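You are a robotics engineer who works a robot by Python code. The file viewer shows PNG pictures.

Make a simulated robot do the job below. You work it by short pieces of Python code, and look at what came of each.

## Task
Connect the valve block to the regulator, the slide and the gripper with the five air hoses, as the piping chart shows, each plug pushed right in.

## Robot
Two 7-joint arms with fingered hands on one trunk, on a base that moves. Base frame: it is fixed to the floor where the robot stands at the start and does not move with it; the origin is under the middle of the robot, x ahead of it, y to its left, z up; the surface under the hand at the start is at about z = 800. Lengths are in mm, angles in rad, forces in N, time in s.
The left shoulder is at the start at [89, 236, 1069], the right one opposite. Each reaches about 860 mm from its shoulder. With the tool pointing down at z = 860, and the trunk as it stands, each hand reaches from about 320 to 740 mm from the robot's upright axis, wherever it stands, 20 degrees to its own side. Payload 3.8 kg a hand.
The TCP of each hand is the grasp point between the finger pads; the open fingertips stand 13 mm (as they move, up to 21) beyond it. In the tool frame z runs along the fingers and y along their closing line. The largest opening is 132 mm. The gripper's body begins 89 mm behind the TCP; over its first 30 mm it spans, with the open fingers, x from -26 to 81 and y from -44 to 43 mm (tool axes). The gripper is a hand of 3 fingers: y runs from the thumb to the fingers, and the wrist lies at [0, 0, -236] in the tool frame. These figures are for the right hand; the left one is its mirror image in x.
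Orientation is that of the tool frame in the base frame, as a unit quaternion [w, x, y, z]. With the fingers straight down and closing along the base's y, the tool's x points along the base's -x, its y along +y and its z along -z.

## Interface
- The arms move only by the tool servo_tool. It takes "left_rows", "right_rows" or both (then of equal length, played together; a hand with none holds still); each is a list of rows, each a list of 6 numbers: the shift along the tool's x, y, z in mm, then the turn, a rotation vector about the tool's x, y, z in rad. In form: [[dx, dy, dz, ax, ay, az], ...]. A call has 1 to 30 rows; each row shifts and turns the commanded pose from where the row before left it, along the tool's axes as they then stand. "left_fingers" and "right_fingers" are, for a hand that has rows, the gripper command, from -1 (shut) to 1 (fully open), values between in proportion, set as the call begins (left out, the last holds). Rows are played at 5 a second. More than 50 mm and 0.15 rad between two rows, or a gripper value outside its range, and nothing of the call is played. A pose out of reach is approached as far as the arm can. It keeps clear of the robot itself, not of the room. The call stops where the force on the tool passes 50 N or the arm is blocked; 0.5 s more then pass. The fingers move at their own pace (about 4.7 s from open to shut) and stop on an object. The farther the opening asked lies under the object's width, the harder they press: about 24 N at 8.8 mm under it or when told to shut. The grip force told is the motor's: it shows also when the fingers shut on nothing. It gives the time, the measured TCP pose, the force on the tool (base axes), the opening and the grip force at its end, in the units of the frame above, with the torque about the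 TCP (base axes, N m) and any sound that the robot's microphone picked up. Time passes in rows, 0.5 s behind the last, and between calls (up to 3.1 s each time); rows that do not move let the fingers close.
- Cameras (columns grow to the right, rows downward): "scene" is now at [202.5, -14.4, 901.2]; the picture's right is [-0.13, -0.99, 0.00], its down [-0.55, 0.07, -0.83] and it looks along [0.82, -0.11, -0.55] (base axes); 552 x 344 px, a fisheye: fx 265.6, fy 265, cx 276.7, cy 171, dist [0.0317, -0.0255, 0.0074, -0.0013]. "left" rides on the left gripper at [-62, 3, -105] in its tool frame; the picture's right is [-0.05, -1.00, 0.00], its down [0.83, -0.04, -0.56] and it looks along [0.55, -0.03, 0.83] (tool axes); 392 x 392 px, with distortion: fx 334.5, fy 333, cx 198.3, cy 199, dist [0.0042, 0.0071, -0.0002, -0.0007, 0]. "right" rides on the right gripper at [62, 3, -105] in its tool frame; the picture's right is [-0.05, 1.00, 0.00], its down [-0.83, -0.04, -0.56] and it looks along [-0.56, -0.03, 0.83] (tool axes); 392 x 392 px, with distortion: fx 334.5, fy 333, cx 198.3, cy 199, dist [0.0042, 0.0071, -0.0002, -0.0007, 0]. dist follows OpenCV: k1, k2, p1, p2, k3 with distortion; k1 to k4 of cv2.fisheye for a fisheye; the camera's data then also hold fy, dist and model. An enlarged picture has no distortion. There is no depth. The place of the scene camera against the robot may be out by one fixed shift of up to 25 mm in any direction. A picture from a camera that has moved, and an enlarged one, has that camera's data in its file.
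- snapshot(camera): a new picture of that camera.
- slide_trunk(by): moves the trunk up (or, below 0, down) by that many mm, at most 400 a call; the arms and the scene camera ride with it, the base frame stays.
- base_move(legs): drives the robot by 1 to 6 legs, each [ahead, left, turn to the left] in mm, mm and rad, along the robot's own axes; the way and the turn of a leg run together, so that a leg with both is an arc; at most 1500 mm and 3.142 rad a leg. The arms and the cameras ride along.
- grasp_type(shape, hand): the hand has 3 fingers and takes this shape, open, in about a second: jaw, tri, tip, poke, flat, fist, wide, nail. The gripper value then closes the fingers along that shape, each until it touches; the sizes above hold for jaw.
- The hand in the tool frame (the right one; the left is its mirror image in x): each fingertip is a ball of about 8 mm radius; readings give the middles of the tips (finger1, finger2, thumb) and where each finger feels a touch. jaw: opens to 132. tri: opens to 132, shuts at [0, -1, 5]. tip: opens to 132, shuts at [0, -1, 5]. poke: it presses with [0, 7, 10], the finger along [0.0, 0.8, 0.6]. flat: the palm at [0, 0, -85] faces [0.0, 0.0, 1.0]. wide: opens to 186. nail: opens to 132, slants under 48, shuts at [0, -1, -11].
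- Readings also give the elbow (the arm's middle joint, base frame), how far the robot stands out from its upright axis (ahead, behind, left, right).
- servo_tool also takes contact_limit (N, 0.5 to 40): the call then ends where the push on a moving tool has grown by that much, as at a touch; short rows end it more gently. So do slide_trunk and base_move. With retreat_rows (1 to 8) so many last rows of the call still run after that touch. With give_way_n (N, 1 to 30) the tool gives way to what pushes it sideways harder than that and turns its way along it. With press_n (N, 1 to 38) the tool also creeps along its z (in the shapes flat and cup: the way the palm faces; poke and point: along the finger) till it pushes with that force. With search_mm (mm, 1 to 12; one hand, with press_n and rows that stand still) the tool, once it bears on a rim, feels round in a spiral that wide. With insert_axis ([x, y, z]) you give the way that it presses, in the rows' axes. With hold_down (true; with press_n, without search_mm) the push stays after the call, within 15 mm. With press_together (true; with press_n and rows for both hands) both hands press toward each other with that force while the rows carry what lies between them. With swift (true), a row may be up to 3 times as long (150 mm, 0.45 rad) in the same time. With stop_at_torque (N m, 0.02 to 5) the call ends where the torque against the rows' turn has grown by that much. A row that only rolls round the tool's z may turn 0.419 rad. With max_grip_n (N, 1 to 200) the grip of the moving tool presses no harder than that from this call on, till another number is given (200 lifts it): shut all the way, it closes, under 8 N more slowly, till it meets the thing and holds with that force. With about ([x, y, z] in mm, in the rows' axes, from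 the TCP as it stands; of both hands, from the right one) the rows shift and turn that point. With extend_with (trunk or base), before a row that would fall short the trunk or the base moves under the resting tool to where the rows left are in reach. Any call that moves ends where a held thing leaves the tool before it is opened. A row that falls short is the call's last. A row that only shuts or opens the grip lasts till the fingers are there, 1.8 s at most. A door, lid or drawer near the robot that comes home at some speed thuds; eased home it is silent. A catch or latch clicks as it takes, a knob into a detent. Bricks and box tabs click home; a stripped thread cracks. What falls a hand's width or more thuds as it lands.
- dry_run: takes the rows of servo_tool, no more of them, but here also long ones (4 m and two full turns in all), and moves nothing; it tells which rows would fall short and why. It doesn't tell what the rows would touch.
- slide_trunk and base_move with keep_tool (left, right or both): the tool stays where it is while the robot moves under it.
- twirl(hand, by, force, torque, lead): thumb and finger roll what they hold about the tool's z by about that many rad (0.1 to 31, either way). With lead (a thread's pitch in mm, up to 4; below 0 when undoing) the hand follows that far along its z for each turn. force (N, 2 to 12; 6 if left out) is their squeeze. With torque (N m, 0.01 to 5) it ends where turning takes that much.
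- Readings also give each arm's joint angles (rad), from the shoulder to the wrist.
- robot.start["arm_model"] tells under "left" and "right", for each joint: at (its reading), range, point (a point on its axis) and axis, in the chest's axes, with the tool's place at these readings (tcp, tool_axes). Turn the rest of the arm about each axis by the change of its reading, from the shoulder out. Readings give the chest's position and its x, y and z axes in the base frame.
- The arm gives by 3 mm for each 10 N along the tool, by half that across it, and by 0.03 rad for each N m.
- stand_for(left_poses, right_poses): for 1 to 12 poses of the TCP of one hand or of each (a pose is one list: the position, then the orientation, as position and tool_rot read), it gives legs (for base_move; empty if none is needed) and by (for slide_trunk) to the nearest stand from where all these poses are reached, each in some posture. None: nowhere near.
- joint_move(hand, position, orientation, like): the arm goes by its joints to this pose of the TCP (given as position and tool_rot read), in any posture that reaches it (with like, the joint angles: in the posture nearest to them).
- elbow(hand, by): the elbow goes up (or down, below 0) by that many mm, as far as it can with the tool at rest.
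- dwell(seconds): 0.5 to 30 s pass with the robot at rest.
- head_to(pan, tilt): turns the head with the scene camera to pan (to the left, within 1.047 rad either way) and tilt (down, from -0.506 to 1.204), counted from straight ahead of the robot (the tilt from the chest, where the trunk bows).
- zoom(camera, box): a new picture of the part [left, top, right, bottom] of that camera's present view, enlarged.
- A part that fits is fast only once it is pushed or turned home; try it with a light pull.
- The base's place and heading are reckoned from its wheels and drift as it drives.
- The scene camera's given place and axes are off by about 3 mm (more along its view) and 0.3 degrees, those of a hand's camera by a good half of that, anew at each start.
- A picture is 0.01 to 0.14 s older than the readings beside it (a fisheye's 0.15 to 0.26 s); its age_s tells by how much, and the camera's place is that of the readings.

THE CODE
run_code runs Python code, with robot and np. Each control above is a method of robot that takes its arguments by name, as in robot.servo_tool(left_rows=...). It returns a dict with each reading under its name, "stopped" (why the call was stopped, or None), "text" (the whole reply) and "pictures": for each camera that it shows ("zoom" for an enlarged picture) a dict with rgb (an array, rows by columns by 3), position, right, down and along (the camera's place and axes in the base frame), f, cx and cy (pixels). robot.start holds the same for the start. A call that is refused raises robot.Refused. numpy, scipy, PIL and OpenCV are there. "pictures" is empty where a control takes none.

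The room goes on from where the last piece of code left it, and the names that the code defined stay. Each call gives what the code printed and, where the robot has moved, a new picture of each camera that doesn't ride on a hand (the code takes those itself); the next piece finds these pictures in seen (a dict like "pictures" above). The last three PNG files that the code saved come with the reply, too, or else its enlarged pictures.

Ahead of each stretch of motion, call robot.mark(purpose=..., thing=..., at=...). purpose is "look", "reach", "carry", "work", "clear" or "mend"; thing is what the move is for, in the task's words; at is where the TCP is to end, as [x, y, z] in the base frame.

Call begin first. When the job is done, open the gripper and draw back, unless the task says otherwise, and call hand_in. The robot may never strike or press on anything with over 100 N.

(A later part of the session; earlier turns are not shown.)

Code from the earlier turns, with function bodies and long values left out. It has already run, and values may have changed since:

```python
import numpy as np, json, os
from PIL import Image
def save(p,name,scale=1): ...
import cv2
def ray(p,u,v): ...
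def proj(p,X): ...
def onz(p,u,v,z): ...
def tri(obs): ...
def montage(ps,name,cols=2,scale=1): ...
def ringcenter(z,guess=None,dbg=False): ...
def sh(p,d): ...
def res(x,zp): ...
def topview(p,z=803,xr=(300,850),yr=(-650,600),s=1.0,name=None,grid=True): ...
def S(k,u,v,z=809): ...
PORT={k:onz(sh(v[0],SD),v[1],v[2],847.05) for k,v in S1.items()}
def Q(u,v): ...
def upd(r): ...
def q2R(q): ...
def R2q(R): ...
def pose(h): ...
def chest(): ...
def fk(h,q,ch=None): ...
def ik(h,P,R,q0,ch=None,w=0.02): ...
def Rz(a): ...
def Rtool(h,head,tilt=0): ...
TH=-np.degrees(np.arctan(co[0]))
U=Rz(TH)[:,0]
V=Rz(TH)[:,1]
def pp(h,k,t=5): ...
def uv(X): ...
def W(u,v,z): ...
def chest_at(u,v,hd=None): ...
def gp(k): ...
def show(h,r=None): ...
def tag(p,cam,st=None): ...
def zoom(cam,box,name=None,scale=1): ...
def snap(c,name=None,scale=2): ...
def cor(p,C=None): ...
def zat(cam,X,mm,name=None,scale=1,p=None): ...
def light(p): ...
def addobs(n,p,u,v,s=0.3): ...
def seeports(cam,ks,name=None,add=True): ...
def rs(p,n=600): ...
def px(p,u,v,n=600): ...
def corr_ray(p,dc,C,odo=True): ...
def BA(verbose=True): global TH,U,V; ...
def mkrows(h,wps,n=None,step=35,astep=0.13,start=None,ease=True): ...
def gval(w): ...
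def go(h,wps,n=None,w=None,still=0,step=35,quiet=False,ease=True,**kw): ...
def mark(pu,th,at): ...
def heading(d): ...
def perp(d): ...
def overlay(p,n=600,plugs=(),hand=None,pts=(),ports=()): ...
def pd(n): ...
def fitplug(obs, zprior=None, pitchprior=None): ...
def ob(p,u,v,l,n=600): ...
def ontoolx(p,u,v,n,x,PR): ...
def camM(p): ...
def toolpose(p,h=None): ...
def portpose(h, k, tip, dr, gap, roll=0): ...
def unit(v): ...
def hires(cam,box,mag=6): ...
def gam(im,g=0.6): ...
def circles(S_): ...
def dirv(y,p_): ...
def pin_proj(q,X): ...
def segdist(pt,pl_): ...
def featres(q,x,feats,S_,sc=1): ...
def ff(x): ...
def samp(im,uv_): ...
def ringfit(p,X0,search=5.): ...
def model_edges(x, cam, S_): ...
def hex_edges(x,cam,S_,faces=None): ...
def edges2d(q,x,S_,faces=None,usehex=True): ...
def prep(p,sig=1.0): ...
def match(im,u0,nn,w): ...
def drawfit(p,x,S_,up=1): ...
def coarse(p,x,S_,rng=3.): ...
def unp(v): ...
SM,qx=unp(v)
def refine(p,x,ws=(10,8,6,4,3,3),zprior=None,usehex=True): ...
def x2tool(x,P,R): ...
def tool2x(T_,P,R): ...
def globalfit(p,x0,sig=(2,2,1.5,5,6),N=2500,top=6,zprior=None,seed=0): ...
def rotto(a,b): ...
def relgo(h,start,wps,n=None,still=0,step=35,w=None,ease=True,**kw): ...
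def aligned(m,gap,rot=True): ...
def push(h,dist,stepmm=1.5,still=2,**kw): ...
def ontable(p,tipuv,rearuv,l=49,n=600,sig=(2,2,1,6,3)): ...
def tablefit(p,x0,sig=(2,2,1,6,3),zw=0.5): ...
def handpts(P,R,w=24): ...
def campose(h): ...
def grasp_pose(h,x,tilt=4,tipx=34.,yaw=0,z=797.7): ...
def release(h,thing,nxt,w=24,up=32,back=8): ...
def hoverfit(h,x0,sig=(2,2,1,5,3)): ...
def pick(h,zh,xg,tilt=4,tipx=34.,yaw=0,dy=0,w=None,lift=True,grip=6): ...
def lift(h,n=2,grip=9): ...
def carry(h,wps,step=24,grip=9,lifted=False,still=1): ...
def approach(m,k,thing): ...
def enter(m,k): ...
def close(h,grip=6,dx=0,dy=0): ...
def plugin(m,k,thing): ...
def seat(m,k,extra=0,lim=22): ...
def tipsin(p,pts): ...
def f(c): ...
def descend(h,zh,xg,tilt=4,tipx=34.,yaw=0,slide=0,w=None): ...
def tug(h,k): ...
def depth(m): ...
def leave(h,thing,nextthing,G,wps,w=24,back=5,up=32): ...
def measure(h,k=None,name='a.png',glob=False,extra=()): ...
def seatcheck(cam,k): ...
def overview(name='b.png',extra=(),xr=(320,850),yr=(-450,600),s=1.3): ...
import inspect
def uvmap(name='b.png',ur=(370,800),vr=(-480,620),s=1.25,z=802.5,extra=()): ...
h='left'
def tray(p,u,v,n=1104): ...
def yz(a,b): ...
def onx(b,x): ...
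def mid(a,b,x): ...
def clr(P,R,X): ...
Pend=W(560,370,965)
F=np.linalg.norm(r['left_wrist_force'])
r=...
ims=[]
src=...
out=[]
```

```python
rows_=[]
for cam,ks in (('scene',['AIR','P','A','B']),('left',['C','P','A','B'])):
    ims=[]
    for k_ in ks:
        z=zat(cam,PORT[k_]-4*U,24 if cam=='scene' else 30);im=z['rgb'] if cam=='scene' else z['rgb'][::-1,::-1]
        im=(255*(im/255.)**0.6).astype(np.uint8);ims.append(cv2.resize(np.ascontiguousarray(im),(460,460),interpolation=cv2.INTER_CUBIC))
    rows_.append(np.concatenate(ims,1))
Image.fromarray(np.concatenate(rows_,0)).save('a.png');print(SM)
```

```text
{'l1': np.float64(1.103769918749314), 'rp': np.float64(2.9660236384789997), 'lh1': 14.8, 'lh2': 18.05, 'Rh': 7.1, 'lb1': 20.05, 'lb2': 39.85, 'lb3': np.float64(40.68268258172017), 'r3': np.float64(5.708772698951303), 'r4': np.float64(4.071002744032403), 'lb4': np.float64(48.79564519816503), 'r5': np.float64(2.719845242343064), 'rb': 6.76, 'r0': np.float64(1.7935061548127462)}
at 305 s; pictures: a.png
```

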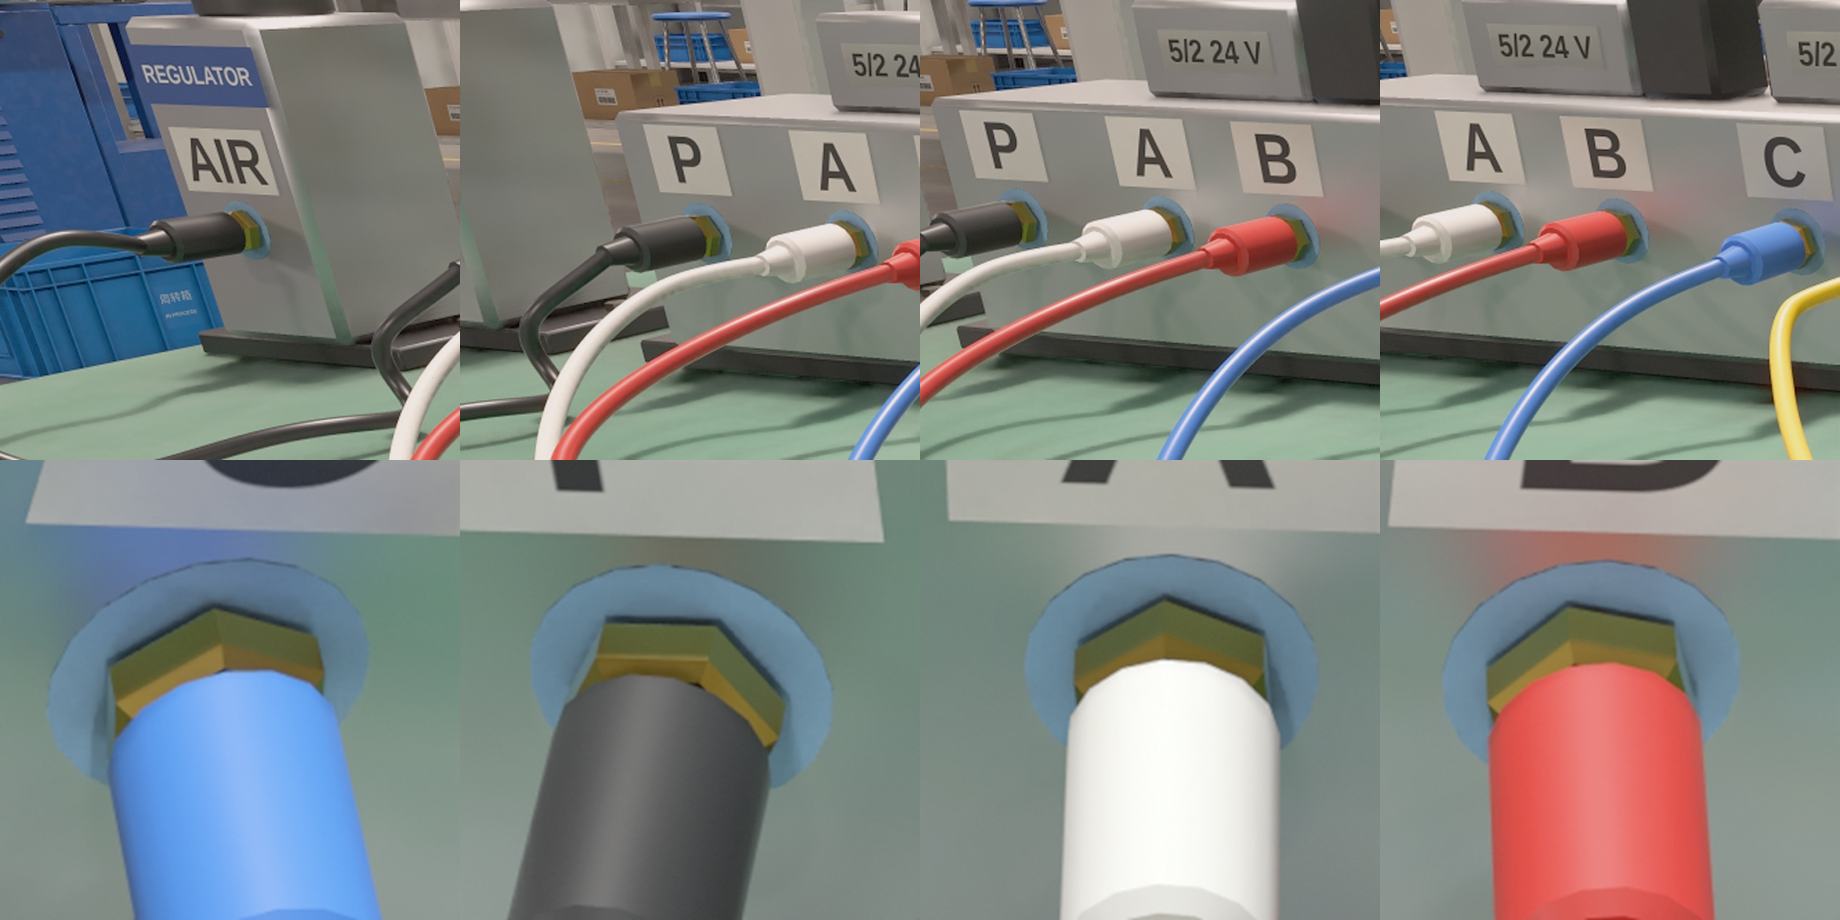

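```python
src3=src.replace('seatcheck2','seatcheck3').replace('np.r_[20:100,112:n]','np.r_[112:n]').replace('v[1]*.3,v[2]*.3','v[1]*5,v[2]*5').replace('PORT[k]-14*U,62','PORT[k]-10*U,50')
exec(src3)
for cam in ('left','scene'):
    cB,_=seatcheck3(cam,'B')
    for k_ in ('C','P','A'):
        c,im=seatcheck3(cam,k_,cB+{'C':-60.03,'P':100.5,'A':45.3}[k_]*V)
```

```text
B left score 20 depth 13.92 yaw -0.0 pitch 0.0
C left score 24 depth 13.75 yaw 0.0 pitch -0.0
P left score 29 depth 13.24 yaw -0.0 pitch 0.0
A left score 18 depth 14.24 yaw -0.0 pitch 0.0
B scene score 33 depth 14.08 yaw 0.0 pitch 0.0
C scene score 40 depth 14.29 yaw 0.0 pitch 0.0
P scene score 25 depth 13.53 yaw -0.0 pitch 0.0
A scene score 32 depth 14.49 yaw -0.0 pitch -0.0
at 305 s; pictures: 1477_zoom.png, 1479_zoom.png, 1481_zoom.png
```

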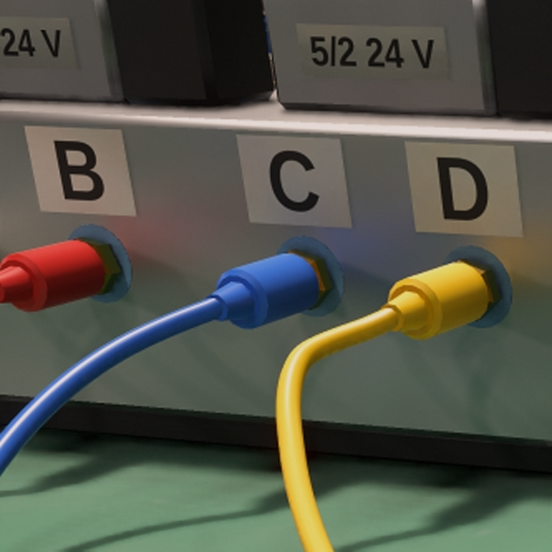

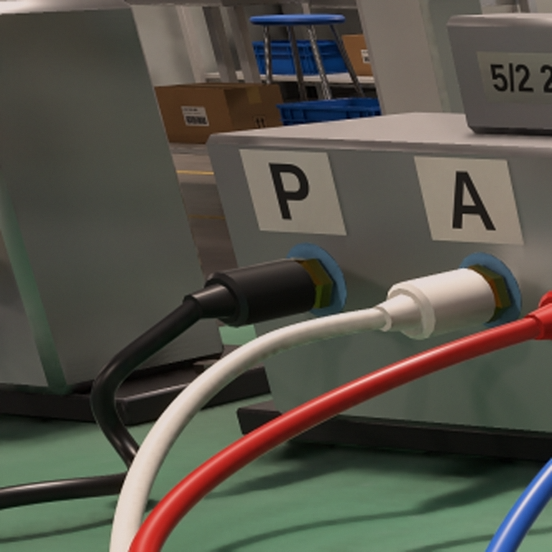

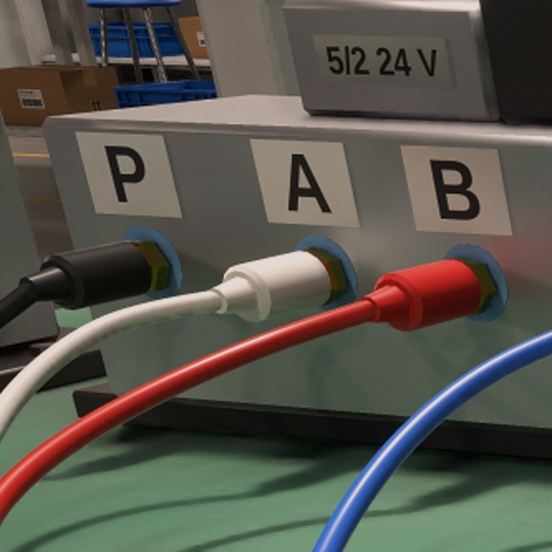

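```python
src4=src.replace('seatcheck2','seatcheck4').replace("return c,drawfit(z,mk(best[1]),SM,552/z['rgb'].shape[0])","return c,mk(best[1]),np.array(q['position'])").replace('v[4]*3','v[4]*.3')
exec(src4)
res_={}
for cam in ('left','scene'):
    cB=seatcheck4(cam,'B')[0]
    for k_,dv in (('C',-60.03),('B',0),('A',45.3),('P',100.5)): res_[cam,k_]=seatcheck4(cam,k_,cB+dv*V)
for k_ in 'CBAP':
    A_=np.zeros((3,3));b_=np.zeros(3)
    for cam in ('left','scene'):
        c,x,o=res_[cam,k_];X=x[:3]-24*dirv(*x[3:5]);d=unit(X-o);M=np.eye(3)-np.outer(d,d);A_+=M;b_+=M@(X-c)
    e=np.linalg.solve(A_,b_);print(k_,'depth %.2f sideways %.2f up %.2f'%(24+e@U,e@V,e[2]))
snap('scene','a.png',1);
```

```text
B left score 93 depth 13.86 yaw 0.1 pitch 0.4
C left score 96 depth 13.83 yaw 0.9 pitch 0.9
B left score 95 depth 13.82 yaw 0.1 pitch 0.4
A left score 88 depth 13.90 yaw 1.4 pitch 1.0
P left score 92 depth 13.35 yaw -1.4 pitch 0.8
B scene score 108 depth 13.94 yaw 0.5 pitch 0.1
C scene score 116 depth 14.10 yaw 1.0 pitch 0.7
B scene score 107 depth 13.91 yaw 0.6 pitch 0.1
A scene score 94 depth 14.21 yaw 1.6 pitch 0.7
P scene score 87 depth 13.53 yaw -1.1 pitch 1.2
C depth 14.02 sideways -0.26 up -0.29
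B depth 13.90 sideways -0.10 up -0.10
A depth 14.03 sideways -0.47 up -0.28
P depth 13.80 sideways 0.54 up -0.44
at 305 s; pictures: a.png
```

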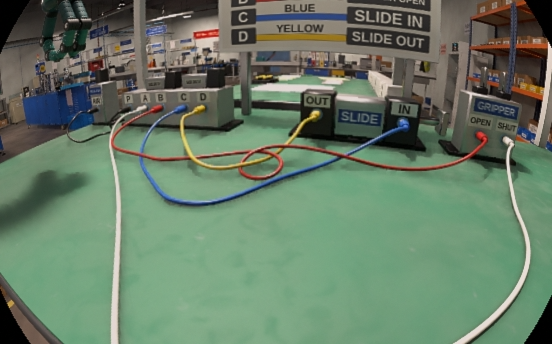

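```python
PL,RL=pose('left');PR_,RR_=pose('right')
mark('clear','both hands away from the hoses',PL-50*U+[0,0,15])
n=8
r=upd(robot.servo_tool(left_rows=mkrows('left',[(PL-50*U+[0,0,15],None)],n),right_rows=mkrows('right',[(PR_-10*U+[0,0,15],None)],n),left_fingers=1,right_fingers=1))
show('left',r);show('right',r)
for k_ in ['AIR','P','A','B','D','OUT','IN','OPEN','SHUT']: seatcheck('scene',k_)
cB=seatcheck2('scene','B')[0];seatcheck2('scene','C',cB-60.03*V)
snap('scene','a.png',2.5);
```

```text
left t 307.0 P [538.9 323.2 980.7] uv [508.16 369.66 980.7 ] head -5.2 tilt -0.1 F [-0.7, -1.3, 0.9] M [0.04, 0.02, 0.01] w 131.1 g 0.0 stopped None
   tips [[-12.2, 74.0, 4.8], [12.4, 73.3, 4.9], [-0.3, -74.7, 4.3]] q [1.562, 2.039, -0.895, 1.958, 1.972, -1.639, -1.15]
    left joints allow a turn about the tool's z of [1.745, -4.189]
    right joints allow a turn about the tool's z of [4.014, -1.92]
right t 307.0 P [ 436.8 -469.4  974.9] uv [ 476.66 -428.87  974.9 ] head 9.8 tilt -0.3 F [-0.6, 0.3, -0.1] M [-0.01, 0.03, -0.04] w 130.8 g 0.1 stopped None
   tips [[12.2, 74.0, 5.3], [-11.5, 74.1, 4.6], [-0.1, -75.4, 3.4]] q [1.862, 1.97, -1.07, 2.225, 2.005, -1.648, -1.073]
    left joints allow a turn about the tool's z of [1.745, -4.189]
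    right joints allow a turn about the tool's z of [4.014, -1.92]
AIR scene score 92 depth 13.99 yaw 0.9 pitch -0.3
P scene score 85 depth 13.54 yaw -1.1 pitch 1.3
A scene score 97 depth 14.20 yaw 1.5 pitch 0.7
B scene score 109 depth 13.97 yaw 0.4 pitch 0.1
D scene score 105 depth 14.04 yaw 0.7 pitch 0.2
OUT scene score 81 depth 13.97 yaw 0.0 pitch 0.0
IN scene score 69 depth 13.88 yaw -0.0 pitch 0.4
OPEN scene score 92 depth 13.76 yaw -0.3 pitch 0.8
SHUT scene score 90 depth 13.98 yaw -1.2 pitch 0.2
B scene score 109 depth 13.97 yaw 0.4 pitch 0.1
C scene score 115 depth 14.12 yaw 0.9 pitch 0.8
at 307 s; pictures: scene, a.png
```

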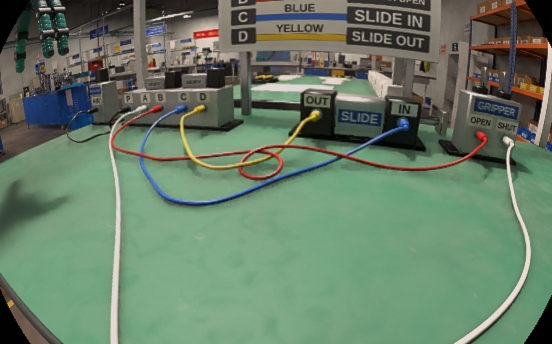

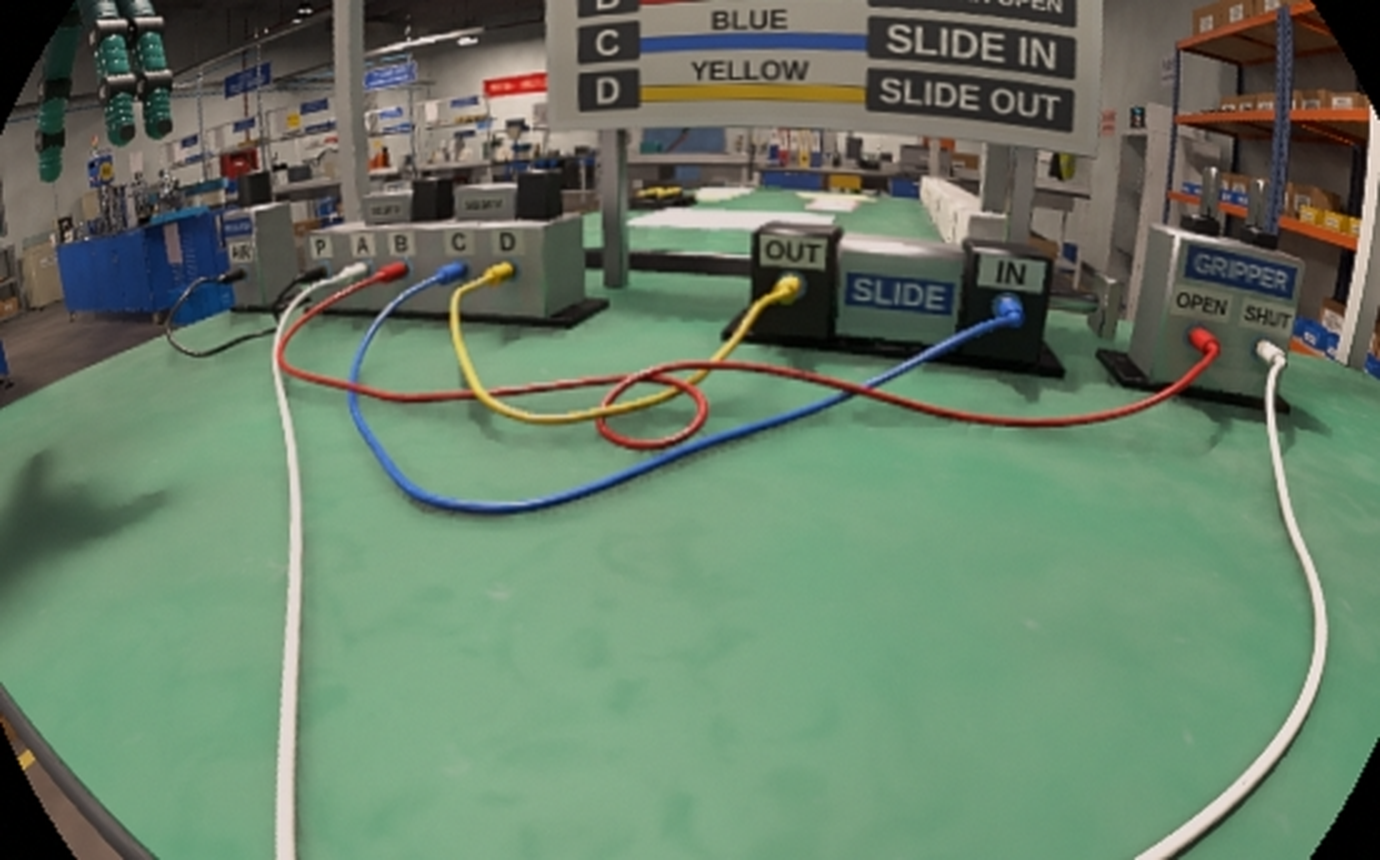

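Request:
hand_in()

```text
Handed in.
```

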